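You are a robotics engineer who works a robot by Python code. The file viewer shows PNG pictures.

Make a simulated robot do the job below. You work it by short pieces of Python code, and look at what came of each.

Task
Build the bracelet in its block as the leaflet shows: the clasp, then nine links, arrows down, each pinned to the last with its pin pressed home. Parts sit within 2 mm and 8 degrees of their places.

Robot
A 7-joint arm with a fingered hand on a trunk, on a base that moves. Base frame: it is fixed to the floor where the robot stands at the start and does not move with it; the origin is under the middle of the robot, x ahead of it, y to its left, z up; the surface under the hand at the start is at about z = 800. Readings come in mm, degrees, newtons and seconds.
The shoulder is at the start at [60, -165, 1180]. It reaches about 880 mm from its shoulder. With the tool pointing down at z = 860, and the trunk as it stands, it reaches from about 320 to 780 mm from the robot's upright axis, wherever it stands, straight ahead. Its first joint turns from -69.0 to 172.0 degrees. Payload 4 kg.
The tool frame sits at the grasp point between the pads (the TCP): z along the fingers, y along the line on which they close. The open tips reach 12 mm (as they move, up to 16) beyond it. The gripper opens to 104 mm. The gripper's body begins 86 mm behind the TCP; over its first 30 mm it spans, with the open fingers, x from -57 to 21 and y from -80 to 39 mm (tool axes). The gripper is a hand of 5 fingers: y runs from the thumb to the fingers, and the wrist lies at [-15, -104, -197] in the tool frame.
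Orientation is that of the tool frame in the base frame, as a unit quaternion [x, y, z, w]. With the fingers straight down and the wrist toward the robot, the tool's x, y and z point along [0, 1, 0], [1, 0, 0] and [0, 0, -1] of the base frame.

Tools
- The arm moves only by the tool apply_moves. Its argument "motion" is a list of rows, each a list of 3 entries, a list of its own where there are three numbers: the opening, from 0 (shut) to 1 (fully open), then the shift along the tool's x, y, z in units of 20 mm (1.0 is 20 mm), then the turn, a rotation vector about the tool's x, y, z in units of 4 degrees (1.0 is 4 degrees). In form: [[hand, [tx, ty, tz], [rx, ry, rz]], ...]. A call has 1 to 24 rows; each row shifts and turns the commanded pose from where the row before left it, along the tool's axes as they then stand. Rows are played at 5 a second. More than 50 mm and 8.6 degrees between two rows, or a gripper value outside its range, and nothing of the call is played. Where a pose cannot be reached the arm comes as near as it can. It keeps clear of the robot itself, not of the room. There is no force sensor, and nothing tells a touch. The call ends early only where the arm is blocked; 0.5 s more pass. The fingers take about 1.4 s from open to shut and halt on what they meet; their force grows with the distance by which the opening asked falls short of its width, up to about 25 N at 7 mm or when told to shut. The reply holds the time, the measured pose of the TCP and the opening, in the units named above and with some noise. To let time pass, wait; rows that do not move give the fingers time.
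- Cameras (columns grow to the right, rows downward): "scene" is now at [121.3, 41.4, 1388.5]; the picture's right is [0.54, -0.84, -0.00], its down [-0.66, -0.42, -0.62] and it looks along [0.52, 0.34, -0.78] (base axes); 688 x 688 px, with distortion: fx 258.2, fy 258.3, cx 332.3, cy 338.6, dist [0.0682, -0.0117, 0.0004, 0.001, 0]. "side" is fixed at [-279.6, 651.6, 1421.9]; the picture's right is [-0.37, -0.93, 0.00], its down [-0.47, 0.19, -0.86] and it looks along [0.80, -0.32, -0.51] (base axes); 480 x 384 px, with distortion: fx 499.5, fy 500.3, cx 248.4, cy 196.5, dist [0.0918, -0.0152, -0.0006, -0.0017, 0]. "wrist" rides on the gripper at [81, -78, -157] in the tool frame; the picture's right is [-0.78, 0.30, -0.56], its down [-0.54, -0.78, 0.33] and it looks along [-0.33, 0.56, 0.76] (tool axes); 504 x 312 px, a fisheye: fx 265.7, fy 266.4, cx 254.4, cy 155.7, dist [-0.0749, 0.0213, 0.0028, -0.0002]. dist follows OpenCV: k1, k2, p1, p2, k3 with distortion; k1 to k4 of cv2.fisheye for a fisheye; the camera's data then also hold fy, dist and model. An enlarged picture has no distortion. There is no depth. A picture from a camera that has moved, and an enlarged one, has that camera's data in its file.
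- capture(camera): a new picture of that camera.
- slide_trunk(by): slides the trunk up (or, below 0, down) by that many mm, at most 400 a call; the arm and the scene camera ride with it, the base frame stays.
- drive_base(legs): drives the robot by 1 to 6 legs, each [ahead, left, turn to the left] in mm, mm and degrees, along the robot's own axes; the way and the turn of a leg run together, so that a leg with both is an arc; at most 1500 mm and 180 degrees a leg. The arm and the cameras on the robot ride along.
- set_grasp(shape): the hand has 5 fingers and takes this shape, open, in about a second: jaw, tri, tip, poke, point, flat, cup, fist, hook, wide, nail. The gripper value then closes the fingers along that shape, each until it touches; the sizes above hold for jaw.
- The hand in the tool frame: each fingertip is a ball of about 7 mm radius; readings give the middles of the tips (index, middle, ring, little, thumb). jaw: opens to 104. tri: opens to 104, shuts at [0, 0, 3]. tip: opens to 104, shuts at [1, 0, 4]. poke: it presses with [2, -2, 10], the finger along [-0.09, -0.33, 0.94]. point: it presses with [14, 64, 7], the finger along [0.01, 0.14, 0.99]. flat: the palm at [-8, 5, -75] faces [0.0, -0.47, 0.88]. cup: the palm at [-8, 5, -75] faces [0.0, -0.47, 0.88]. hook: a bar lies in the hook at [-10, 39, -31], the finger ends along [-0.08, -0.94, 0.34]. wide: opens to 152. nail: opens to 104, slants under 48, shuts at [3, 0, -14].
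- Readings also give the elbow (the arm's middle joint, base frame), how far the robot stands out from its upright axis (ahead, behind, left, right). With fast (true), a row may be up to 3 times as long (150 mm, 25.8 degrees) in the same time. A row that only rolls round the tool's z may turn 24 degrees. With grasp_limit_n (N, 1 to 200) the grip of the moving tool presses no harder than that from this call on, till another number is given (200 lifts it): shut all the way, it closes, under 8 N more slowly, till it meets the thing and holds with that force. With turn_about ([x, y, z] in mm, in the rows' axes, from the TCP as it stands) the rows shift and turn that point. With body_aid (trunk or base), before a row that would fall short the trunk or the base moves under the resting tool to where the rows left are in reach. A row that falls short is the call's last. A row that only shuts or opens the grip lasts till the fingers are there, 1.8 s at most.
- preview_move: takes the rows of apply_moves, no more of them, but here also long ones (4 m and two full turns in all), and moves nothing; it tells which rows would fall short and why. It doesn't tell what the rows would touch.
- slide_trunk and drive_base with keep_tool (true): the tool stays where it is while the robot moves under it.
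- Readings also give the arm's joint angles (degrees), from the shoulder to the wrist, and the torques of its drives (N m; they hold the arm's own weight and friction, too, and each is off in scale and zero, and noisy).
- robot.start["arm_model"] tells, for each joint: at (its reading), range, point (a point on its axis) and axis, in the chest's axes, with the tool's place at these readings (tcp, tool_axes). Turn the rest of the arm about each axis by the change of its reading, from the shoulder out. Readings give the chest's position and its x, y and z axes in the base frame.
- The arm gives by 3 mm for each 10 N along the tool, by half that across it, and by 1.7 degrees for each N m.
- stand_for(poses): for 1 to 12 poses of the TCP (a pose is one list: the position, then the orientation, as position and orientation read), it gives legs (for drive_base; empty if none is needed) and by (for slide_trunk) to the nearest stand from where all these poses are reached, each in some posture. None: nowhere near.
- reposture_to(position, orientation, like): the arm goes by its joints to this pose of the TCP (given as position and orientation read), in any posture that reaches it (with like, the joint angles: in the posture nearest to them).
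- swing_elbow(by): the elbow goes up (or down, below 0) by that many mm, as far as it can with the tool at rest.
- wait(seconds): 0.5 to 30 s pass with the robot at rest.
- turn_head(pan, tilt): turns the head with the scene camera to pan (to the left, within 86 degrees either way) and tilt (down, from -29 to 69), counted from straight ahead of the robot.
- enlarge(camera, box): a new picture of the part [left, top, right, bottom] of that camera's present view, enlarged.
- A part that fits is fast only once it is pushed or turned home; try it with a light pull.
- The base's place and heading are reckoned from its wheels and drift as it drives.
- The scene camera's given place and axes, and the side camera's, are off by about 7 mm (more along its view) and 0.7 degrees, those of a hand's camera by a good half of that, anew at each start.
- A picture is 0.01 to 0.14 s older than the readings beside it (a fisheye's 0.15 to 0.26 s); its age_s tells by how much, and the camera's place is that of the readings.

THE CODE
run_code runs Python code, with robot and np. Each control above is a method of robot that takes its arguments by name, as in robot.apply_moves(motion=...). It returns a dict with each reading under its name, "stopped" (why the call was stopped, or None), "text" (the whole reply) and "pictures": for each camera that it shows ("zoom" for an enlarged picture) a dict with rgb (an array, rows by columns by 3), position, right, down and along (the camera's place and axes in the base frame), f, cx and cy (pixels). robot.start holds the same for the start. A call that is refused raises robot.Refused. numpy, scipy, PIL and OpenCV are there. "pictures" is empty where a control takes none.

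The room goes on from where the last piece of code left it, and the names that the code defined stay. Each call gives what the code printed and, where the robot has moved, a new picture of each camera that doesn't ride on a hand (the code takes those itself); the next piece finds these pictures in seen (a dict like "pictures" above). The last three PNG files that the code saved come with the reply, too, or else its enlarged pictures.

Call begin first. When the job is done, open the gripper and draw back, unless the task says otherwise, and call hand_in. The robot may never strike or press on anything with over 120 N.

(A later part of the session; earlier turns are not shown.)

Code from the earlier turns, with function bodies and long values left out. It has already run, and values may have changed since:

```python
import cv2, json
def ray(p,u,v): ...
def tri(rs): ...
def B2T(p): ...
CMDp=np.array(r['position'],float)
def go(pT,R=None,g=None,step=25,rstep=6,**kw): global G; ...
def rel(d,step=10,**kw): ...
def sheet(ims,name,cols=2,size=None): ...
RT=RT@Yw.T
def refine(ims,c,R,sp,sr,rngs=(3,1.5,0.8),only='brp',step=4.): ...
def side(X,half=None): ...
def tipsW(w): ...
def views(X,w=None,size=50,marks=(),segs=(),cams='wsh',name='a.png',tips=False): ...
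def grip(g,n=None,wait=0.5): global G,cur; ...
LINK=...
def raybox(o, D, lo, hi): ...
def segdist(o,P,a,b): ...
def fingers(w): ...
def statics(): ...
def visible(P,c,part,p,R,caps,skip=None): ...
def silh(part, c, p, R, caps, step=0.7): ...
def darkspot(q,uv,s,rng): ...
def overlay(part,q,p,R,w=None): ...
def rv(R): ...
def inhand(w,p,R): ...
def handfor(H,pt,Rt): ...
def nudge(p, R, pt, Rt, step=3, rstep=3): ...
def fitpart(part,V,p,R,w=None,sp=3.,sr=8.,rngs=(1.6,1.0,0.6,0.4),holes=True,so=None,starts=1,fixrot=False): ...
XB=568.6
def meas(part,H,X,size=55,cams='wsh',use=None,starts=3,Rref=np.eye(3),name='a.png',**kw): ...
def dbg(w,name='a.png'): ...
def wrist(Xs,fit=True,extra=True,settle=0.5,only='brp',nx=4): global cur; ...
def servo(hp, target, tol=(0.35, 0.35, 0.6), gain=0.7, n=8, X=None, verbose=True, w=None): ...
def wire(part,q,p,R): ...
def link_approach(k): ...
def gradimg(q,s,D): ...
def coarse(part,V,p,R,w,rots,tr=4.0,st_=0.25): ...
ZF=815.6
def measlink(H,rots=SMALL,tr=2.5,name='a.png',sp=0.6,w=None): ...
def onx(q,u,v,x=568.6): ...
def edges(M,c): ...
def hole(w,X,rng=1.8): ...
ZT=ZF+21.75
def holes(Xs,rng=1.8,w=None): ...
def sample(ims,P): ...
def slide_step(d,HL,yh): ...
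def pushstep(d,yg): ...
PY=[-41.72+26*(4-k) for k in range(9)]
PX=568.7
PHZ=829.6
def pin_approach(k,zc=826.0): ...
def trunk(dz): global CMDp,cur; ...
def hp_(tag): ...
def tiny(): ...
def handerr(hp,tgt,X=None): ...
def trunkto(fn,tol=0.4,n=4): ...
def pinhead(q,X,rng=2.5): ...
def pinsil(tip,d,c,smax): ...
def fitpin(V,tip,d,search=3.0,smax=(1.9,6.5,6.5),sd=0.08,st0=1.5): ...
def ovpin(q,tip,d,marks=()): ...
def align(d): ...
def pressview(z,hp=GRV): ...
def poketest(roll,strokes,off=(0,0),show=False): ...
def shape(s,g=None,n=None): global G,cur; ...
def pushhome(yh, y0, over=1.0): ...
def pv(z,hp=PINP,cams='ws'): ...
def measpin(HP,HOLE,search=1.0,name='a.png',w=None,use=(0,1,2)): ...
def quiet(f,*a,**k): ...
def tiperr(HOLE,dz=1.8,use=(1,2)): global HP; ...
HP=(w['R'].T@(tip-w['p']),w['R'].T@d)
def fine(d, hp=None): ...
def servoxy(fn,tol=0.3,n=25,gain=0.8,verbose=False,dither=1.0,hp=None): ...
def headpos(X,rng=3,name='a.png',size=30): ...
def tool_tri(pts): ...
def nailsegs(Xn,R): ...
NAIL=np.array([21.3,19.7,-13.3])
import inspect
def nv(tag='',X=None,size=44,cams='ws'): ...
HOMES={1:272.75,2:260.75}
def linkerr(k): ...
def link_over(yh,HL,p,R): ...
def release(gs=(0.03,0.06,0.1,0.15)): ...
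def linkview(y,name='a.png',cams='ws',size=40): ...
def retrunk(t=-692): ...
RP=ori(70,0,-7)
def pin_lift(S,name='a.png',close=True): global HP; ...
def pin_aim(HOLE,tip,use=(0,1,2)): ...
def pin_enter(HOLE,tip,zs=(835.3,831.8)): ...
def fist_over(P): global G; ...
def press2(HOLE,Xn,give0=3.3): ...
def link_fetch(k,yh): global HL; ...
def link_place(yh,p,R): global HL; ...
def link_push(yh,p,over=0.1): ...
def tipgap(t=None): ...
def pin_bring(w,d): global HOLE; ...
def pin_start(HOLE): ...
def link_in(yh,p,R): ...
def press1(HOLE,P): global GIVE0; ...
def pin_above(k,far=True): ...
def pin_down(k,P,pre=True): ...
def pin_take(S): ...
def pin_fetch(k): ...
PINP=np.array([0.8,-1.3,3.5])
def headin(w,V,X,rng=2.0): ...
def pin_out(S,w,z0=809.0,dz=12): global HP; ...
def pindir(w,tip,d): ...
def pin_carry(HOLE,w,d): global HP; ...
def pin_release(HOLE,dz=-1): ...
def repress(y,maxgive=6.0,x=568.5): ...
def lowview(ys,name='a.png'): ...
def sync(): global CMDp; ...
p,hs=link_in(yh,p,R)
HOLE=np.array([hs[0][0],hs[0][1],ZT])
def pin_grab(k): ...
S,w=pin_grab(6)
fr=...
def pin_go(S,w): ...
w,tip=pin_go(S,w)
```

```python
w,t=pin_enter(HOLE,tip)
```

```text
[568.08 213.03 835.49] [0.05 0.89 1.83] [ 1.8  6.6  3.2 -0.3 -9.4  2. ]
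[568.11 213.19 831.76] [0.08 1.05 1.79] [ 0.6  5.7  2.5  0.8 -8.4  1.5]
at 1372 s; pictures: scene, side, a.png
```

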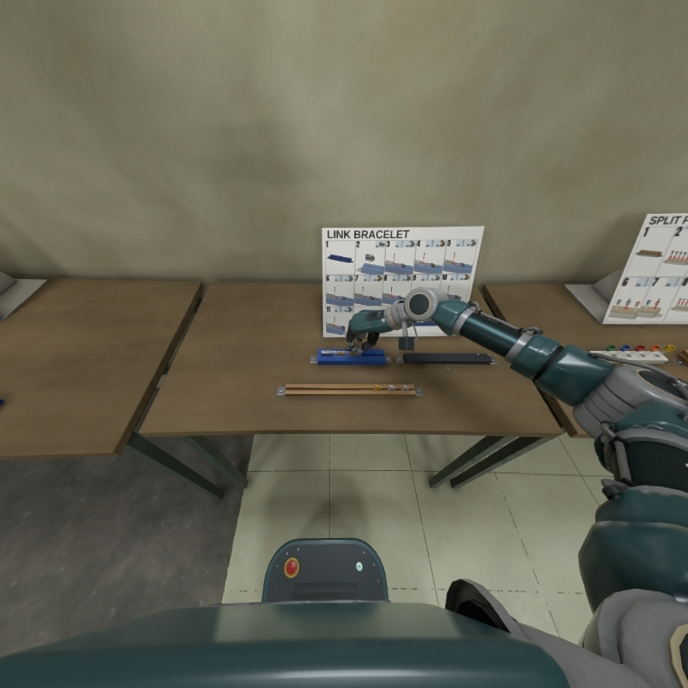

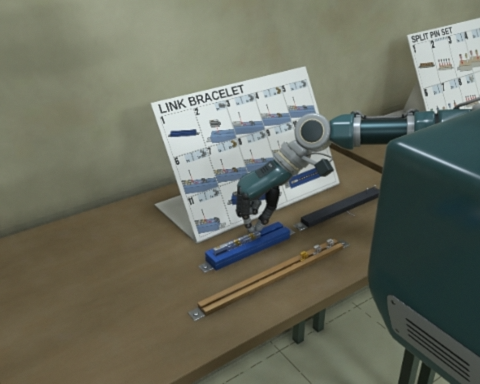

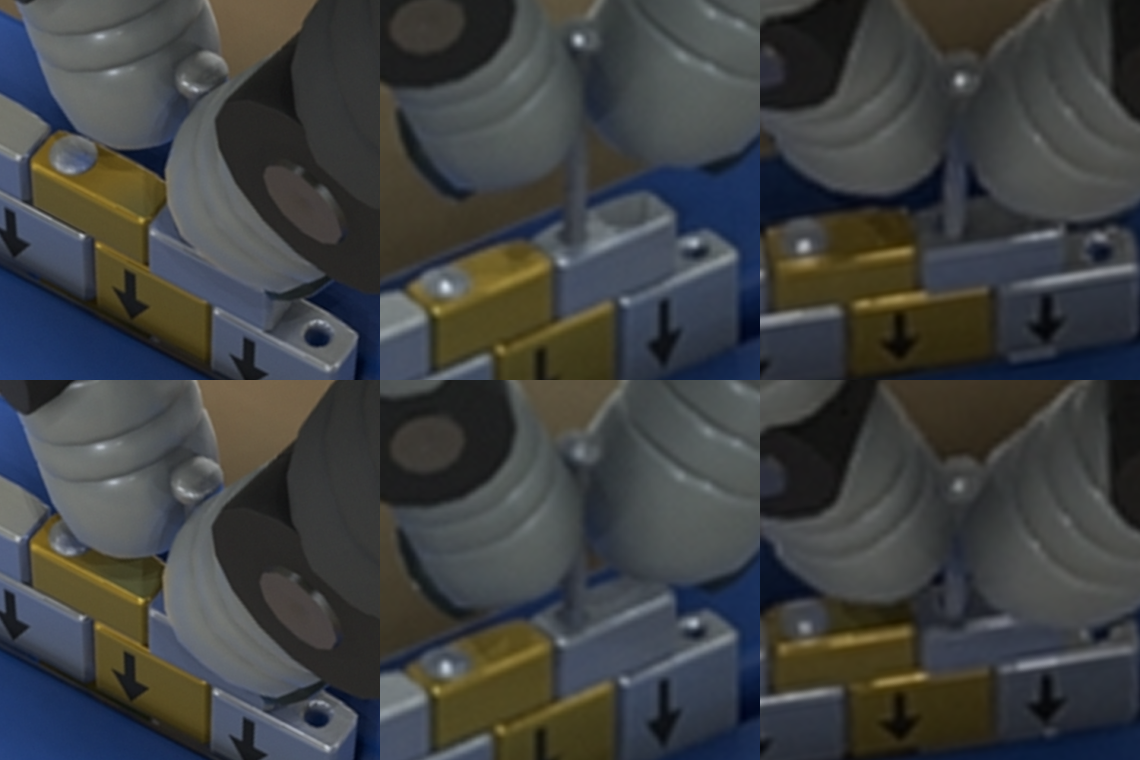

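```python
def press1(HOLE,P):
    global GIVE0
    P2,w,V=headpos(P,rng=1.0,name=None)
    if np.linalg.norm(P2-P)<0.5: P=(P+P2)/2
    Xn=w['p']+w['R']@NAIL; rel([P[0]-Xn[0],P[1]-Xn[1],P[2]+6-Xn[2]],step=3)
    e,w=servoxy(handerr(NAIL,P+[-0.3,-0.3,5],P+[0,0,-5]),0.5,10,hp=NAIL); Xn=w['p']+w['R']@NAIL; GIVE0=(w['p']-w['cmd'])[2]; print('give0',GIVE0)
    trunk(P[2]-0.8-Xn[2]); w,V0,Xn=nv('touch')
    sh=HOLE[:2]-P[:2]+[-0.8,-1.3]; print('shift',sh)
    rel([sh[0],sh[1],0],step=1); w,V1,Xn=nv('shift')
    trunk(-5); w,V2,Xn=nv('5')
    sheet([V0[0],V1[0],V2[0],V0[1],V1[1],V2[1]],'a.png',3,400); return Xn
Xn=pin_start(HOLE)
```

```text
head [568.13 212.31 853.6 ] [0.15 0.13 0.11] [0.46, 0.57, 0.75]
head [568.05 212.38 853.75] [0.2  0.14 0.24] [0.44, 0.48, 0.46]
  servoxy 7 [-0.13, -0.47]
give0 3.070183884995913
touch nail [567.55 211.83 852.76] h-c [ 0.52 -0.75  2.94] thumb [ 20.3  18.  -19.1] tq [12.52, 3.77, 7.24, 2.32]
shift [-0.5  -0.46]
shift nail [567.45 211.92 852.66] h-c [ 0.92 -0.2   2.84] thumb [ 20.3  18.  -19.1] tq [12.75, 4.11, 7.27, 2.27]
5 nail [567.2  212.45 849.22] h-c [0.68 0.35 4.33] thumb [ 18.7  19.6 -21. ] tq [11.55, 4.13, 6.26, 1.56]
at 1394 s; pictures: scene, side, a.png
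```

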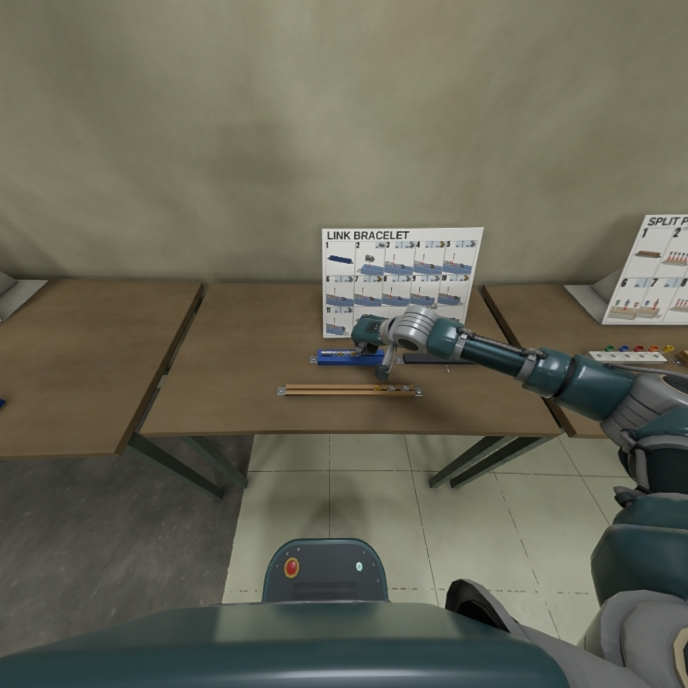

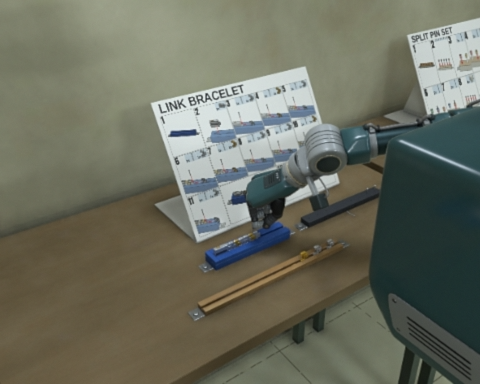

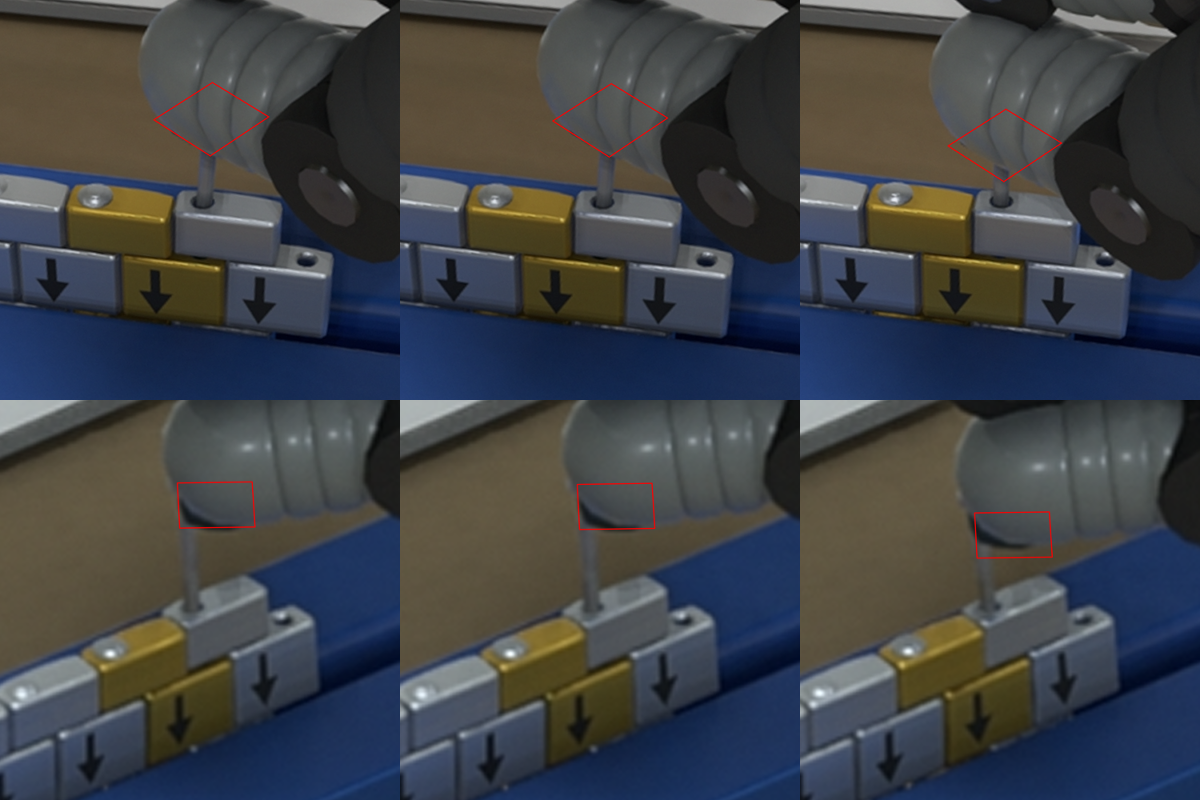

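```python
trunk(8); w,V0=views([XB,213,838],size=40,cams='wsh',name=None)
trunk(14); w,V=views([XB,213,838],size=40,cams='wsh',name=None); sheet(V0+V,'a.png',3,480)
p,R,inf=fitpart(LINK,V,[568.6,213,ZF],np.eye(3),None,sp=1,sr=5,starts=4,rngs=(1.4,0.8,0.5)); print(p,rv(R),inf['inl'],inf['n'])
```

```text
[567.32 212.94 816.47] [-1.29  1.68  0.2 ] 153 [78, 66, 72]
at 1396 s; pictures: scene, side, a.png
```

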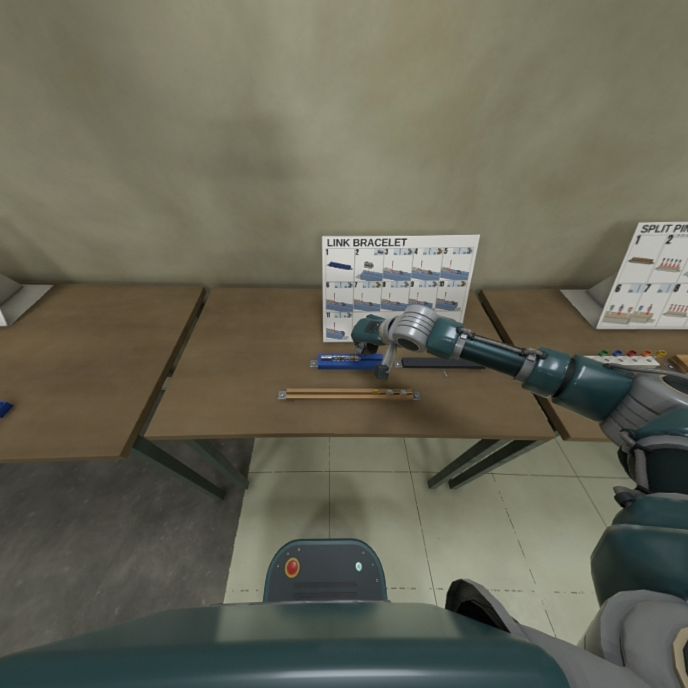

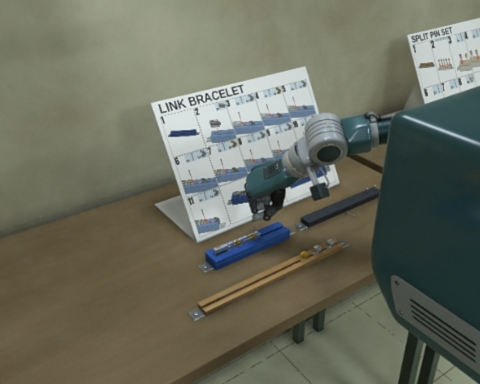

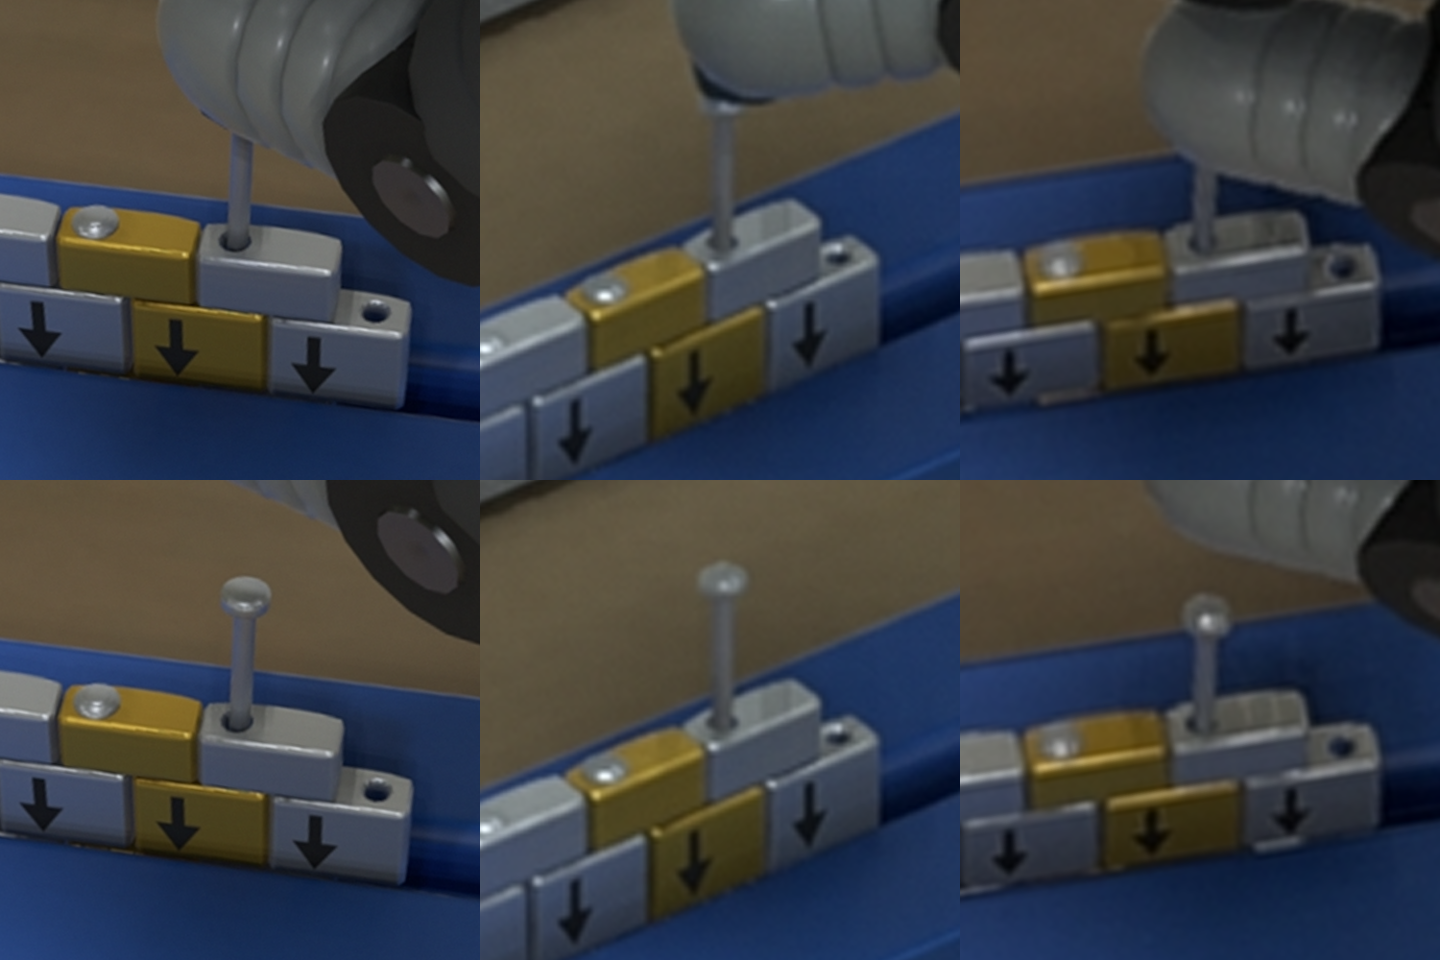

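```python
P,w,V=headpos([568.1,212.5,853.3],rng=1.5,name=None)
Xn=w['p']+w['R']@NAIL; rel([P[0]-Xn[0],P[1]-Xn[1],P[2]+9-Xn[2]],step=3)
e,w=servoxy(handerr(NAIL,P+[0.3,0,9],P+[0,0,-5]),0.45,10,hp=NAIL); Xn=w['p']+w['R']@NAIL; GIVE0=(w['p']-w['cmd'])[2]
fr=[]
for z in (5,3,1.5):
    trunk(P[2]+z-Xn[2]); w,V0,Xn=nv(str(z),X=np.array([XB,213,843.]),size=38); fr.append(V0)
sheet([f[0] for f in fr]+[f[1] for f in fr],'a.png',3,460)
```

```text
head [568.99 212.57 851.73] [0.14 0.1  0.17] [0.43, 0.45, 0.61]
  servoxy 4 [0.29, 0.3]
5 nail [569.14 212.38 856.59] h-c [ 1.28 -0.27  2.27] thumb [ 19.6  18.3 -18.6] tq [12.69, 3.59, 7.45, 2.41]
3 nail [568.89 212.68 854.17] h-c [1.04 0.03 1.71] thumb [ 19.6  18.3 -18.6] tq [13.18, 3.97, 7.48, 2.39]
1.5 nail [568.92 212.69 853.64] h-c [1.04 0.03 2.13] thumb [ 19.6  18.3 -18.6] tq [12.87, 3.76, 7.47, 2.46]
at 1405 s; pictures: scene, side, a.png
```

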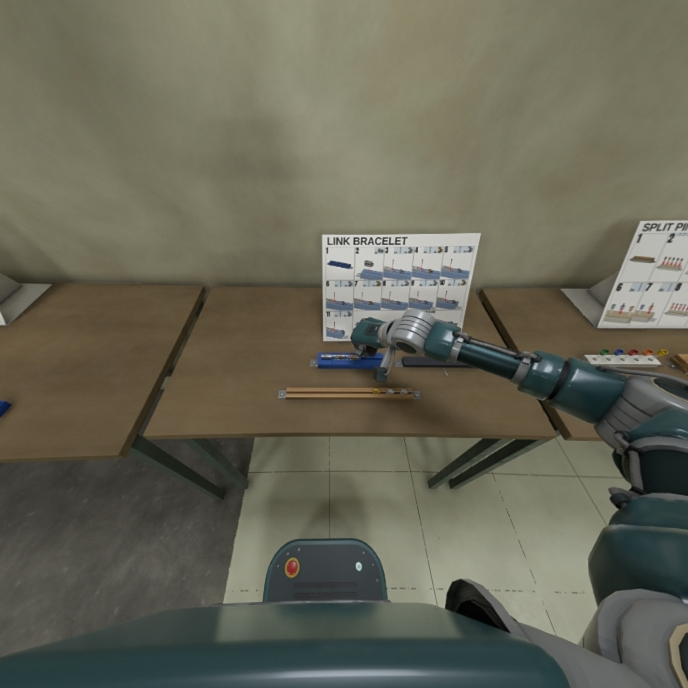

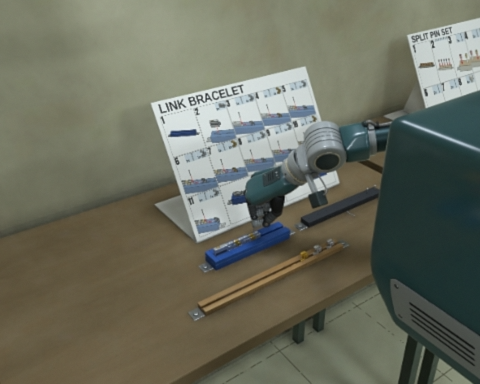

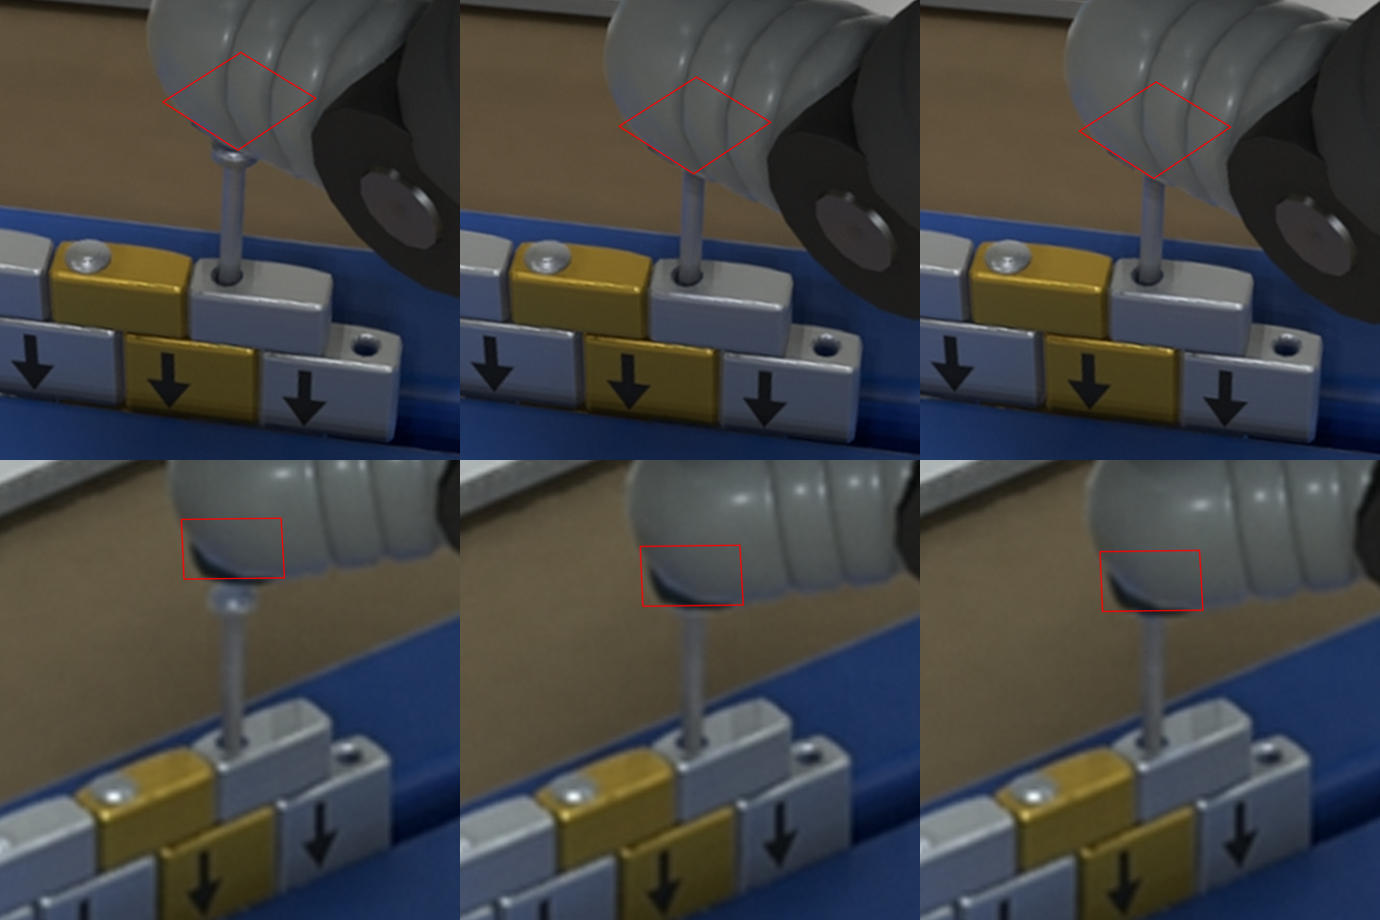

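```python
trunk(P[2]-0.5-Xn[2]); w,V0,Xn=nv('touch',X=np.array([XB,213,841.]),size=38)
rel([-1.5,-0.6,0],step=1); w,V1,Xn=nv('shift',X=np.array([XB,213,841.]),size=38)
trunk(-4); w,V2,Xn=nv('4',X=np.array([XB,213,841.]),size=38)
sheet([V0[0],V1[0],V2[0],V0[1],V1[1],V2[1]],'a.png',3,440)
```

```text
touch nail [568.97 212.76 851.6 ] h-c [1.08 0.11 2.46] thumb [ 20.3  18.2 -19.8] tq [12.27, 3.82, 6.79, 2.1]
shift nail [567.37 212.03 851.57] h-c [ 0.96 -0.02  2.42] thumb [ 18.7  18.4 -20. ] tq [11.79, 3.79, 6.92, 2.14]
4 nail [567.05 212.31 847.45] h-c [0.66 0.26 2.3 ] thumb [ 19.3  18.3 -18.4] tq [12.05, 3.98, 6.97, 2.11]
at 1409 s; pictures: scene, side, a.png
```

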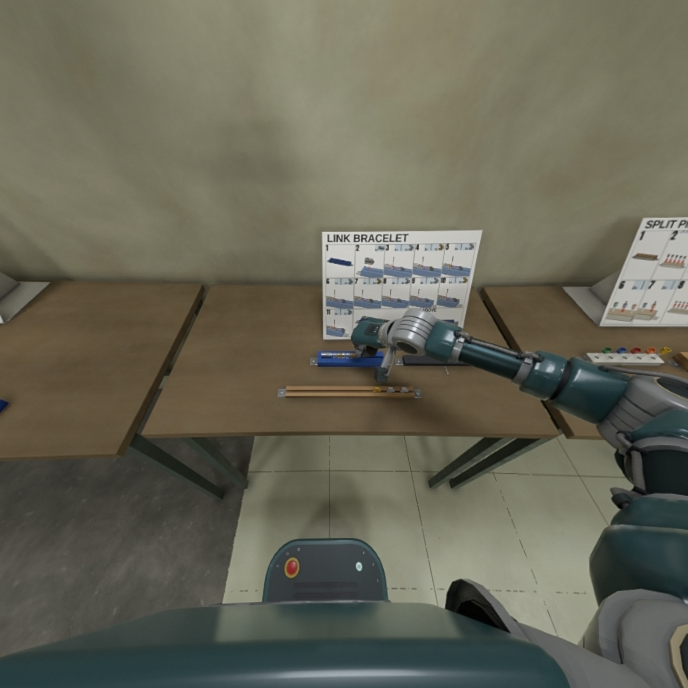

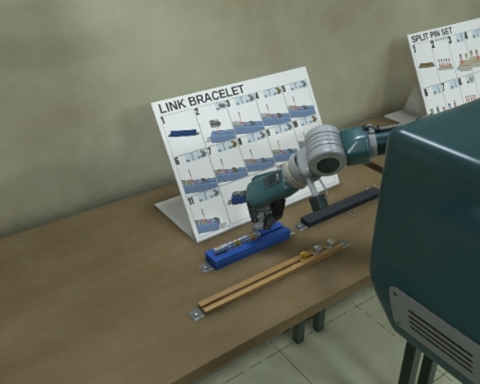

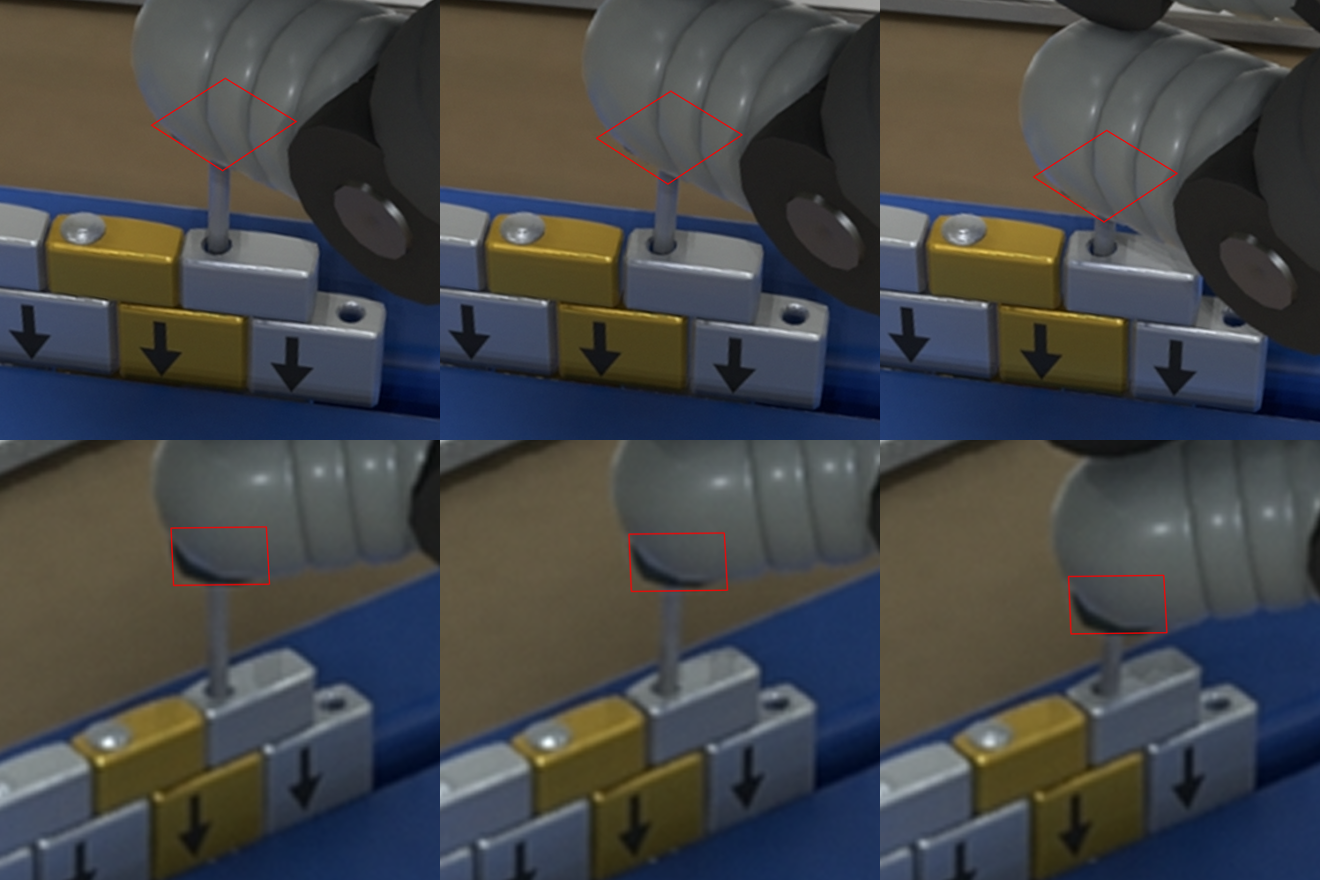

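```python
w=press2(HOLE,Xn,GIVE0)
```

```text
nail [567.21 212.27 844.64] give 1.0 [ 19.9  19.6 -19.9] 11.35
nail [567.71 212.91 842.69] give 3.0 [ 18.7  19.  -20.5] 9.98
nail [567.43 213.02 838.56] give 2.8 [ 18.   18.3 -20.2] 9.98
nail [567.36 213.05 836.94] give 5.1 [ 18.6  18.7 -19.7] 8.22
nail [567.28 213.61 835.74] give 7.8 [ 18.6  18.8 -20.5] 7.0
mid hole [568.84 200.25 831.3 ]
at 1417 s; pictures: scene, side, a.png
```

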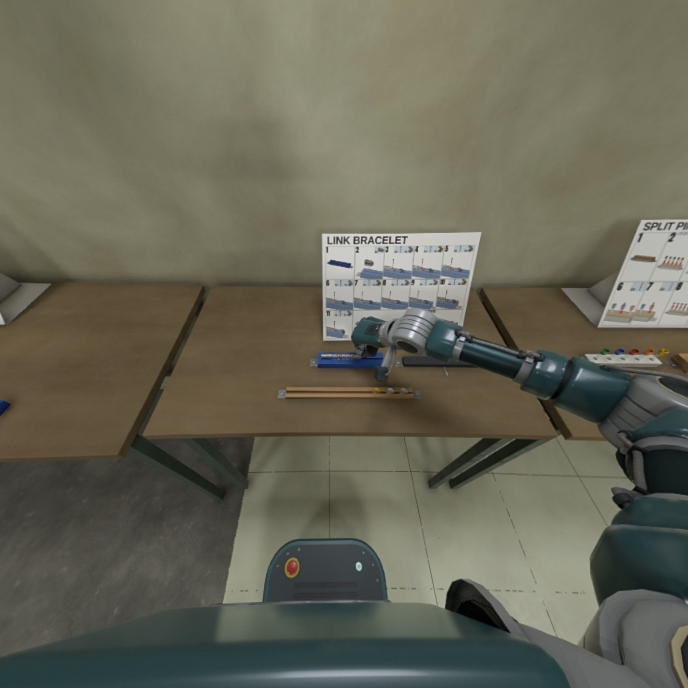

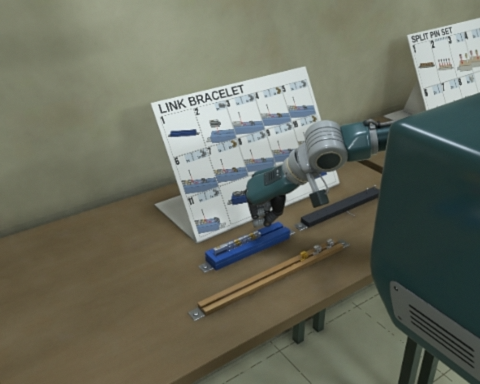

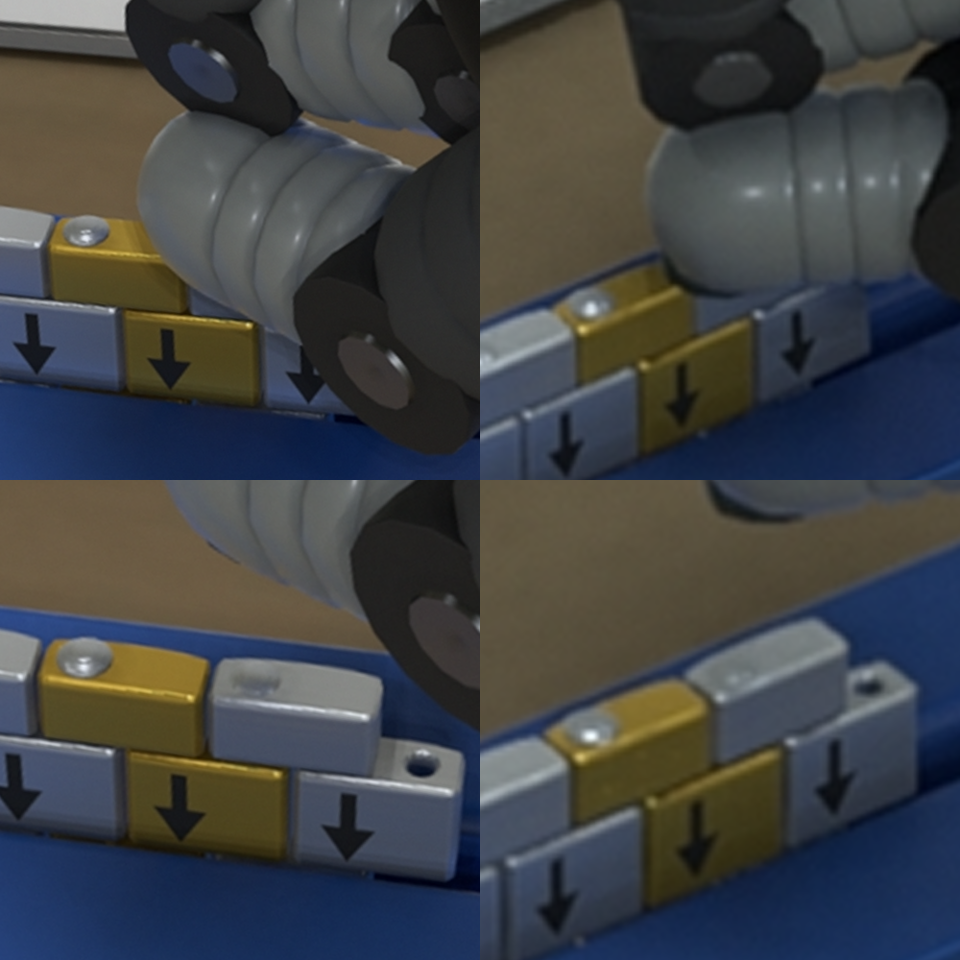

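```python
yh=HOMES[7]=200.4
p,R=link_fetch(7,yh)
```

```text
e [-1.54  0.62 -7.46] [468.47 134.1  806.8 ] 295
e [ 0.46  1.   -0.84] [468.44 134.48 806.8 ] 218
e [ 0.42  0.1  -0.23] [468.44 134.49 806.8 ] 217
link [569.24 184.82 838.84] [-0.13  1.71  1.34] inl 91 [50, 66] pinch [-0.18 -7.4  16.94] rot in hand [ 5.56 -1.26 -4.35] cam 308 0.27
[ 1.5  6.6  3.8 -0.5 -9.1  2.5]
at 1438 s; pictures: scene, side, a.png
```

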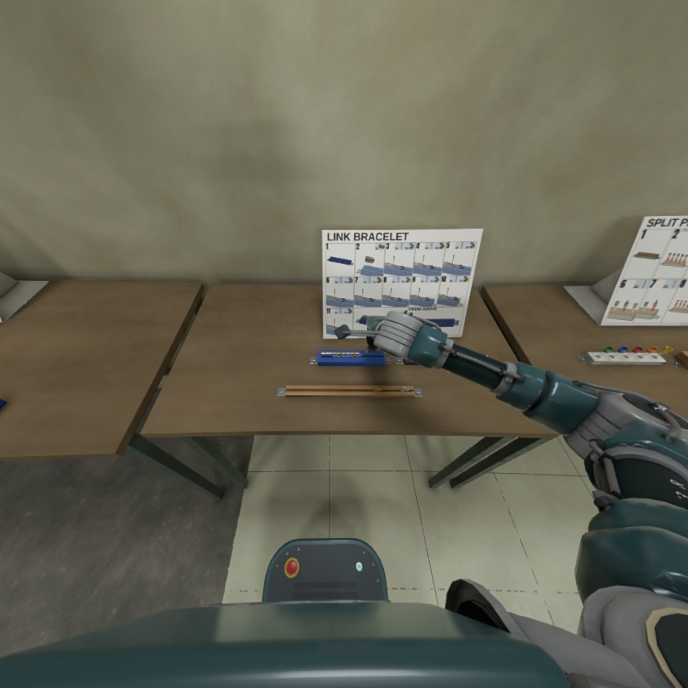

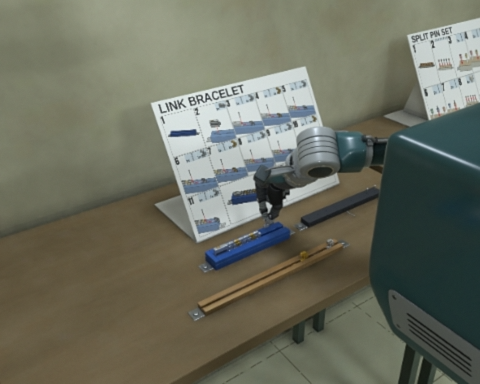

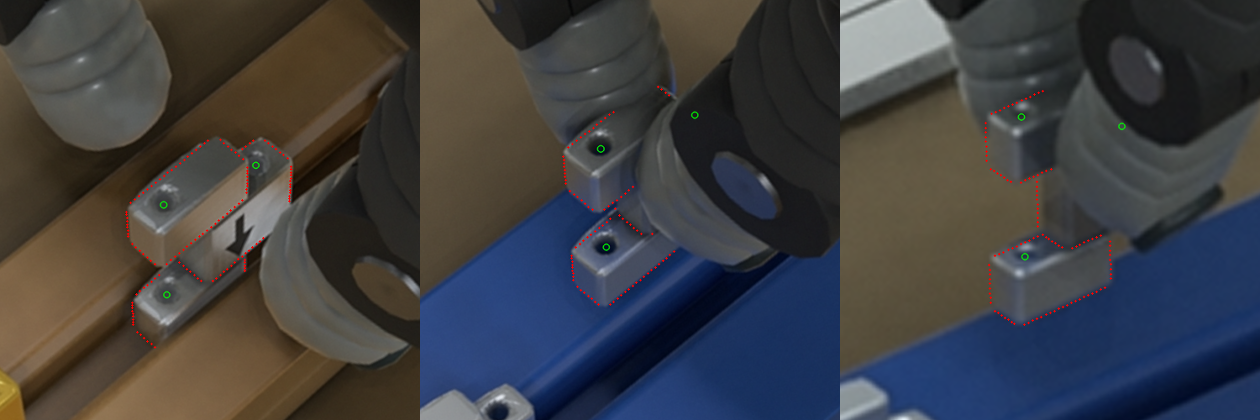

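```python
sync(); p,hs=link_in(yh,p,R)
```

```text
sync [ 0.65 -0.99 -0.01] 302
link [569.02 191.27 827.4 ] [ 0.42  0.44 -0.01] inl 73 [52, 59] pinch [-0.31 -7.27 17.19] rot in hand [ 6.08 -0.97 -4.44] cam 224 0.22
[568.73 190.51 818.42] [-0.46  0.66  2.01]
link [568.47 190.11 815.83] [ 0.17  0.48 -0.23] 89 [47, 75] top hole [568.6  190.1  837.58]
pushed to [568.97 180.32 832.54] mid hole None [ 2.2  4.4  5.1  0.  -6.8  3.2]
link [568.41 200.86 815.88] [0.89 1.77 0.32] 99 [65, 53] top hole [568.79 200.72 837.61]
[array([568.89, 200.66, 837.35]), array([568.7 , 188.86, 831.3 ])]
at 1462 s; pictures: scene, side, b.png, a.png
```

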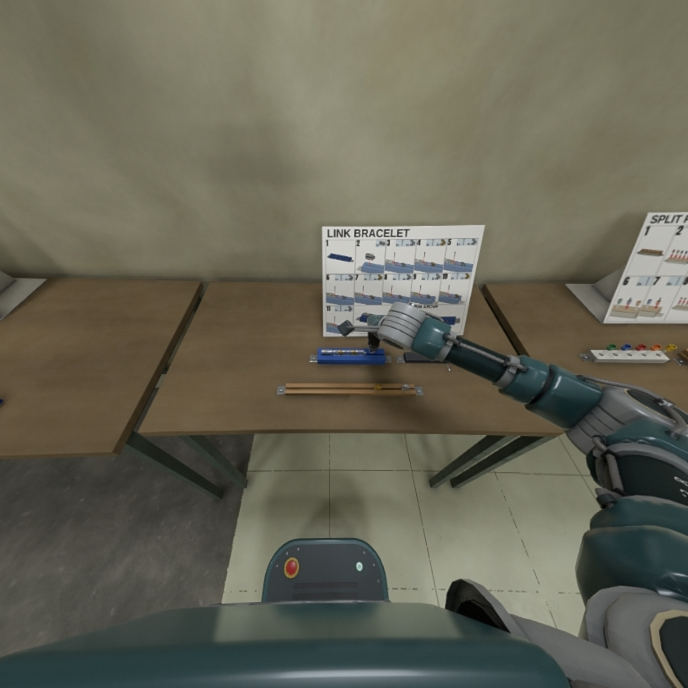

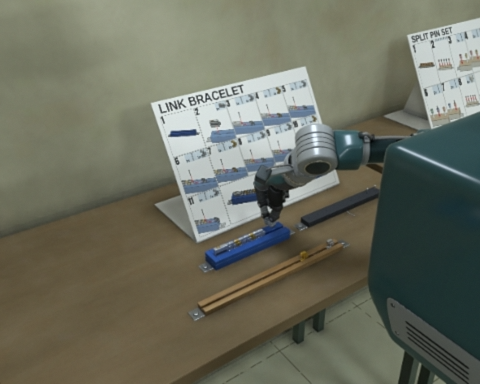

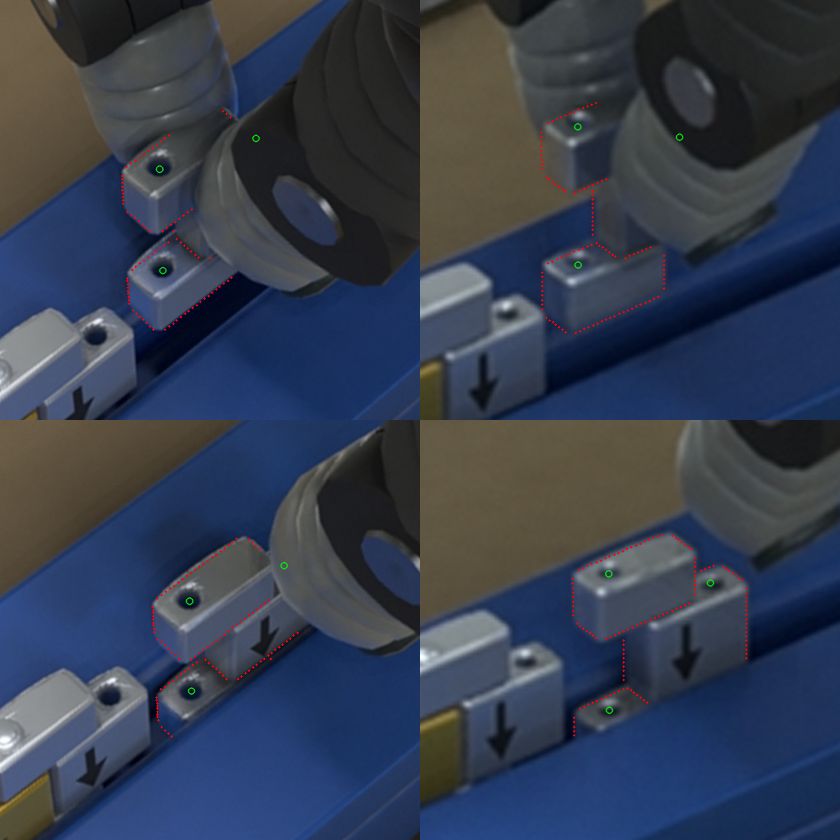

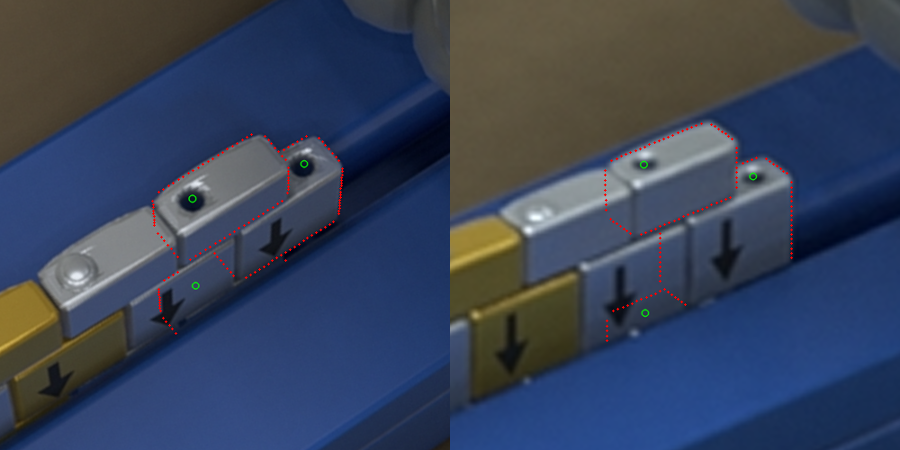

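```python
HOLE=np.array([hs[0][0],hs[0][1],ZT])
def headpos2(X,rng=2.0,name='b.png',size=36,cams='wh'):
    w,V=views(np.array(X)+[0,0,-6],size=size,cams='wsh',name=None); VV=[V['wsh'.index(c)] for c in cams]
    hs=[pinhead(q,X,rng) for q in VV]; P,e=tri([ray(q,*h[0]) for q,h in zip(VV,hs)]); print('head',P,np.round(e,2),[round(float(h[1]),2) for h in hs],w['inf']['n'])
    for q,h in zip(VV,hs): cv2.circle(q['rgb'],tuple(int(v) for v in h[0]),int(2*500/size),(0,255,0),1)
    if name: sheet(V,name,3,300)
    return P,w,V
def pin_grab(k):
    c=B2T(CMDp); Hk=np.array([PX,PY[k],PHZ]); hp=Hk-RT.T@RP@PINP
    if c[2]<870: go([c[0],c[1],874],step=10)
    retrunk(); go(hp+[0,0,42],RP,g=0.1,step=25); go(hp+[0,0,27],step=8)
    P,w,V=headpos2(Hk)
    if np.abs(P-Hk).max()>1.2: raise RuntimeError('head?')
    rel(P+[0,0,17]-(w['p']+w['R']@PINP),step=5)
    S,w=pin_down(k,P)
    grip(0.02,2,0.5); print('gap',tipgap())
    w,V1=views(S+[0,0,2],size=26,cams='wsh',name=None)
    trunk(4); robot.wait(seconds=2); w,V2=views(S+[0,0,2],size=26,cams='wsh',name=None); print(w['tips'][[0,4]].ravel())
    sheet(V1+V2,'a.png',3,400); return S,w
S,w=pin_grab(7)
```

```text
head [ 568.59 -119.91  829.65] [0.01 0.01] [0.89, 0.85] 373
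  servoxy 3 [-0.69, 0.06]
  servoxy 1 [0.15, 0.16]
e [-0.08  0.33 -0.42]
gap 14.653668482670133
Traceback (most recent call last):
  File "code25", line 8, in views
    w=wrist([X]) if w is None else w
      ~~~~~^^^^^
  File "code35", line 21, in wrist
    c1,R1,inf=refine(ims,c,R,0.9,0.15,(3,1.5,0.8),only,step=3); inf['dc']=c1-c; c,R=c1,R1
              ~~~~~~^^^^^^^^^^^^^^^^^^^^^^^^^^^^^^^^^^^^^^^^^^
  File "code19", line 20, in refine
    return cc,RR,dict(n=len(ms),med=float(np.median(abs(eres(ms,cc,RR,M,cc)))) if len(ms) else 9,x=x,cov=np.linalg.inv(s.jac.T@s.jac),ms=ms)
                                                        ~~~~^^^^^^^^^^^^^^^
  File "code18", line 84, in eres
    P=A[ei]+ms[:,1:2]*(B[ei]-A[ei]); v=(P-c)@R
      ~^^^^
IndexError: index 19 is out of bounds for axis 0 with size 19
at 1478 s; pictures: scene, side, b.png
```

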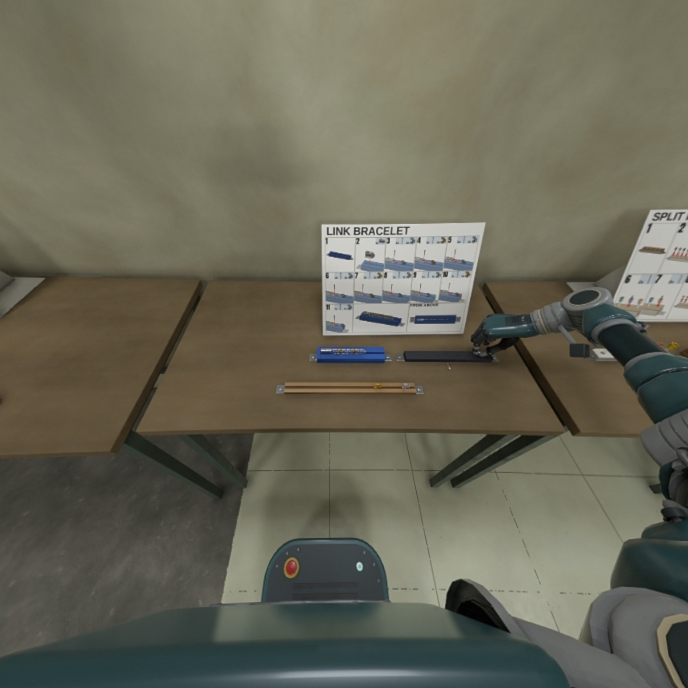

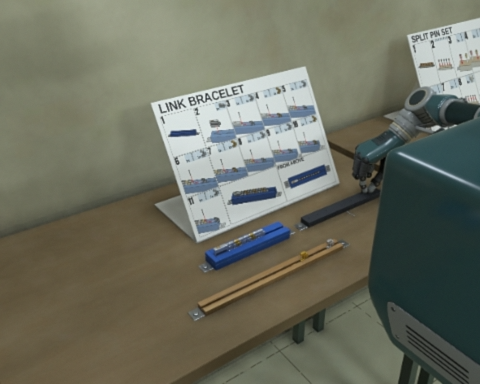

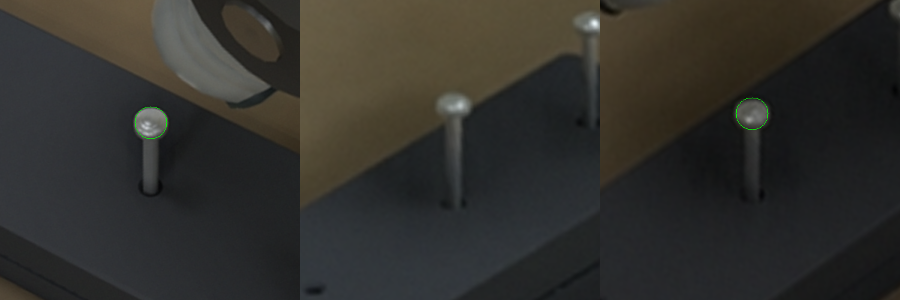

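```python
src=inspect.getsource(refine)
exec(src.replace("    cc,RR=c0+x[:3],RV(x[3:])@R0_\n    return","    cm=cc; cc,RR=c0+x[:3],RV(x[3:])@R0_\n    return").replace("eres(ms,cc,RR,M,cc)","eres(ms,cc,RR,M,cm)"))
S=np.array([568.6,-119.8,824.4])
w,V1=views(S+[0,0,2],size=26,cams='wsh',name=None)
trunk(4); robot.wait(seconds=2); w,V2=views(S+[0,0,2],size=26,cams='wsh',name=None); print(w['tips'][[0,4]].ravel())
sheet(V1+V2,'a.png',3,400)
```

```text
[ 1.1  7.   2.5 -0.4 -8.6  3. ]
at 1482 s; pictures: scene, side, a.png
```

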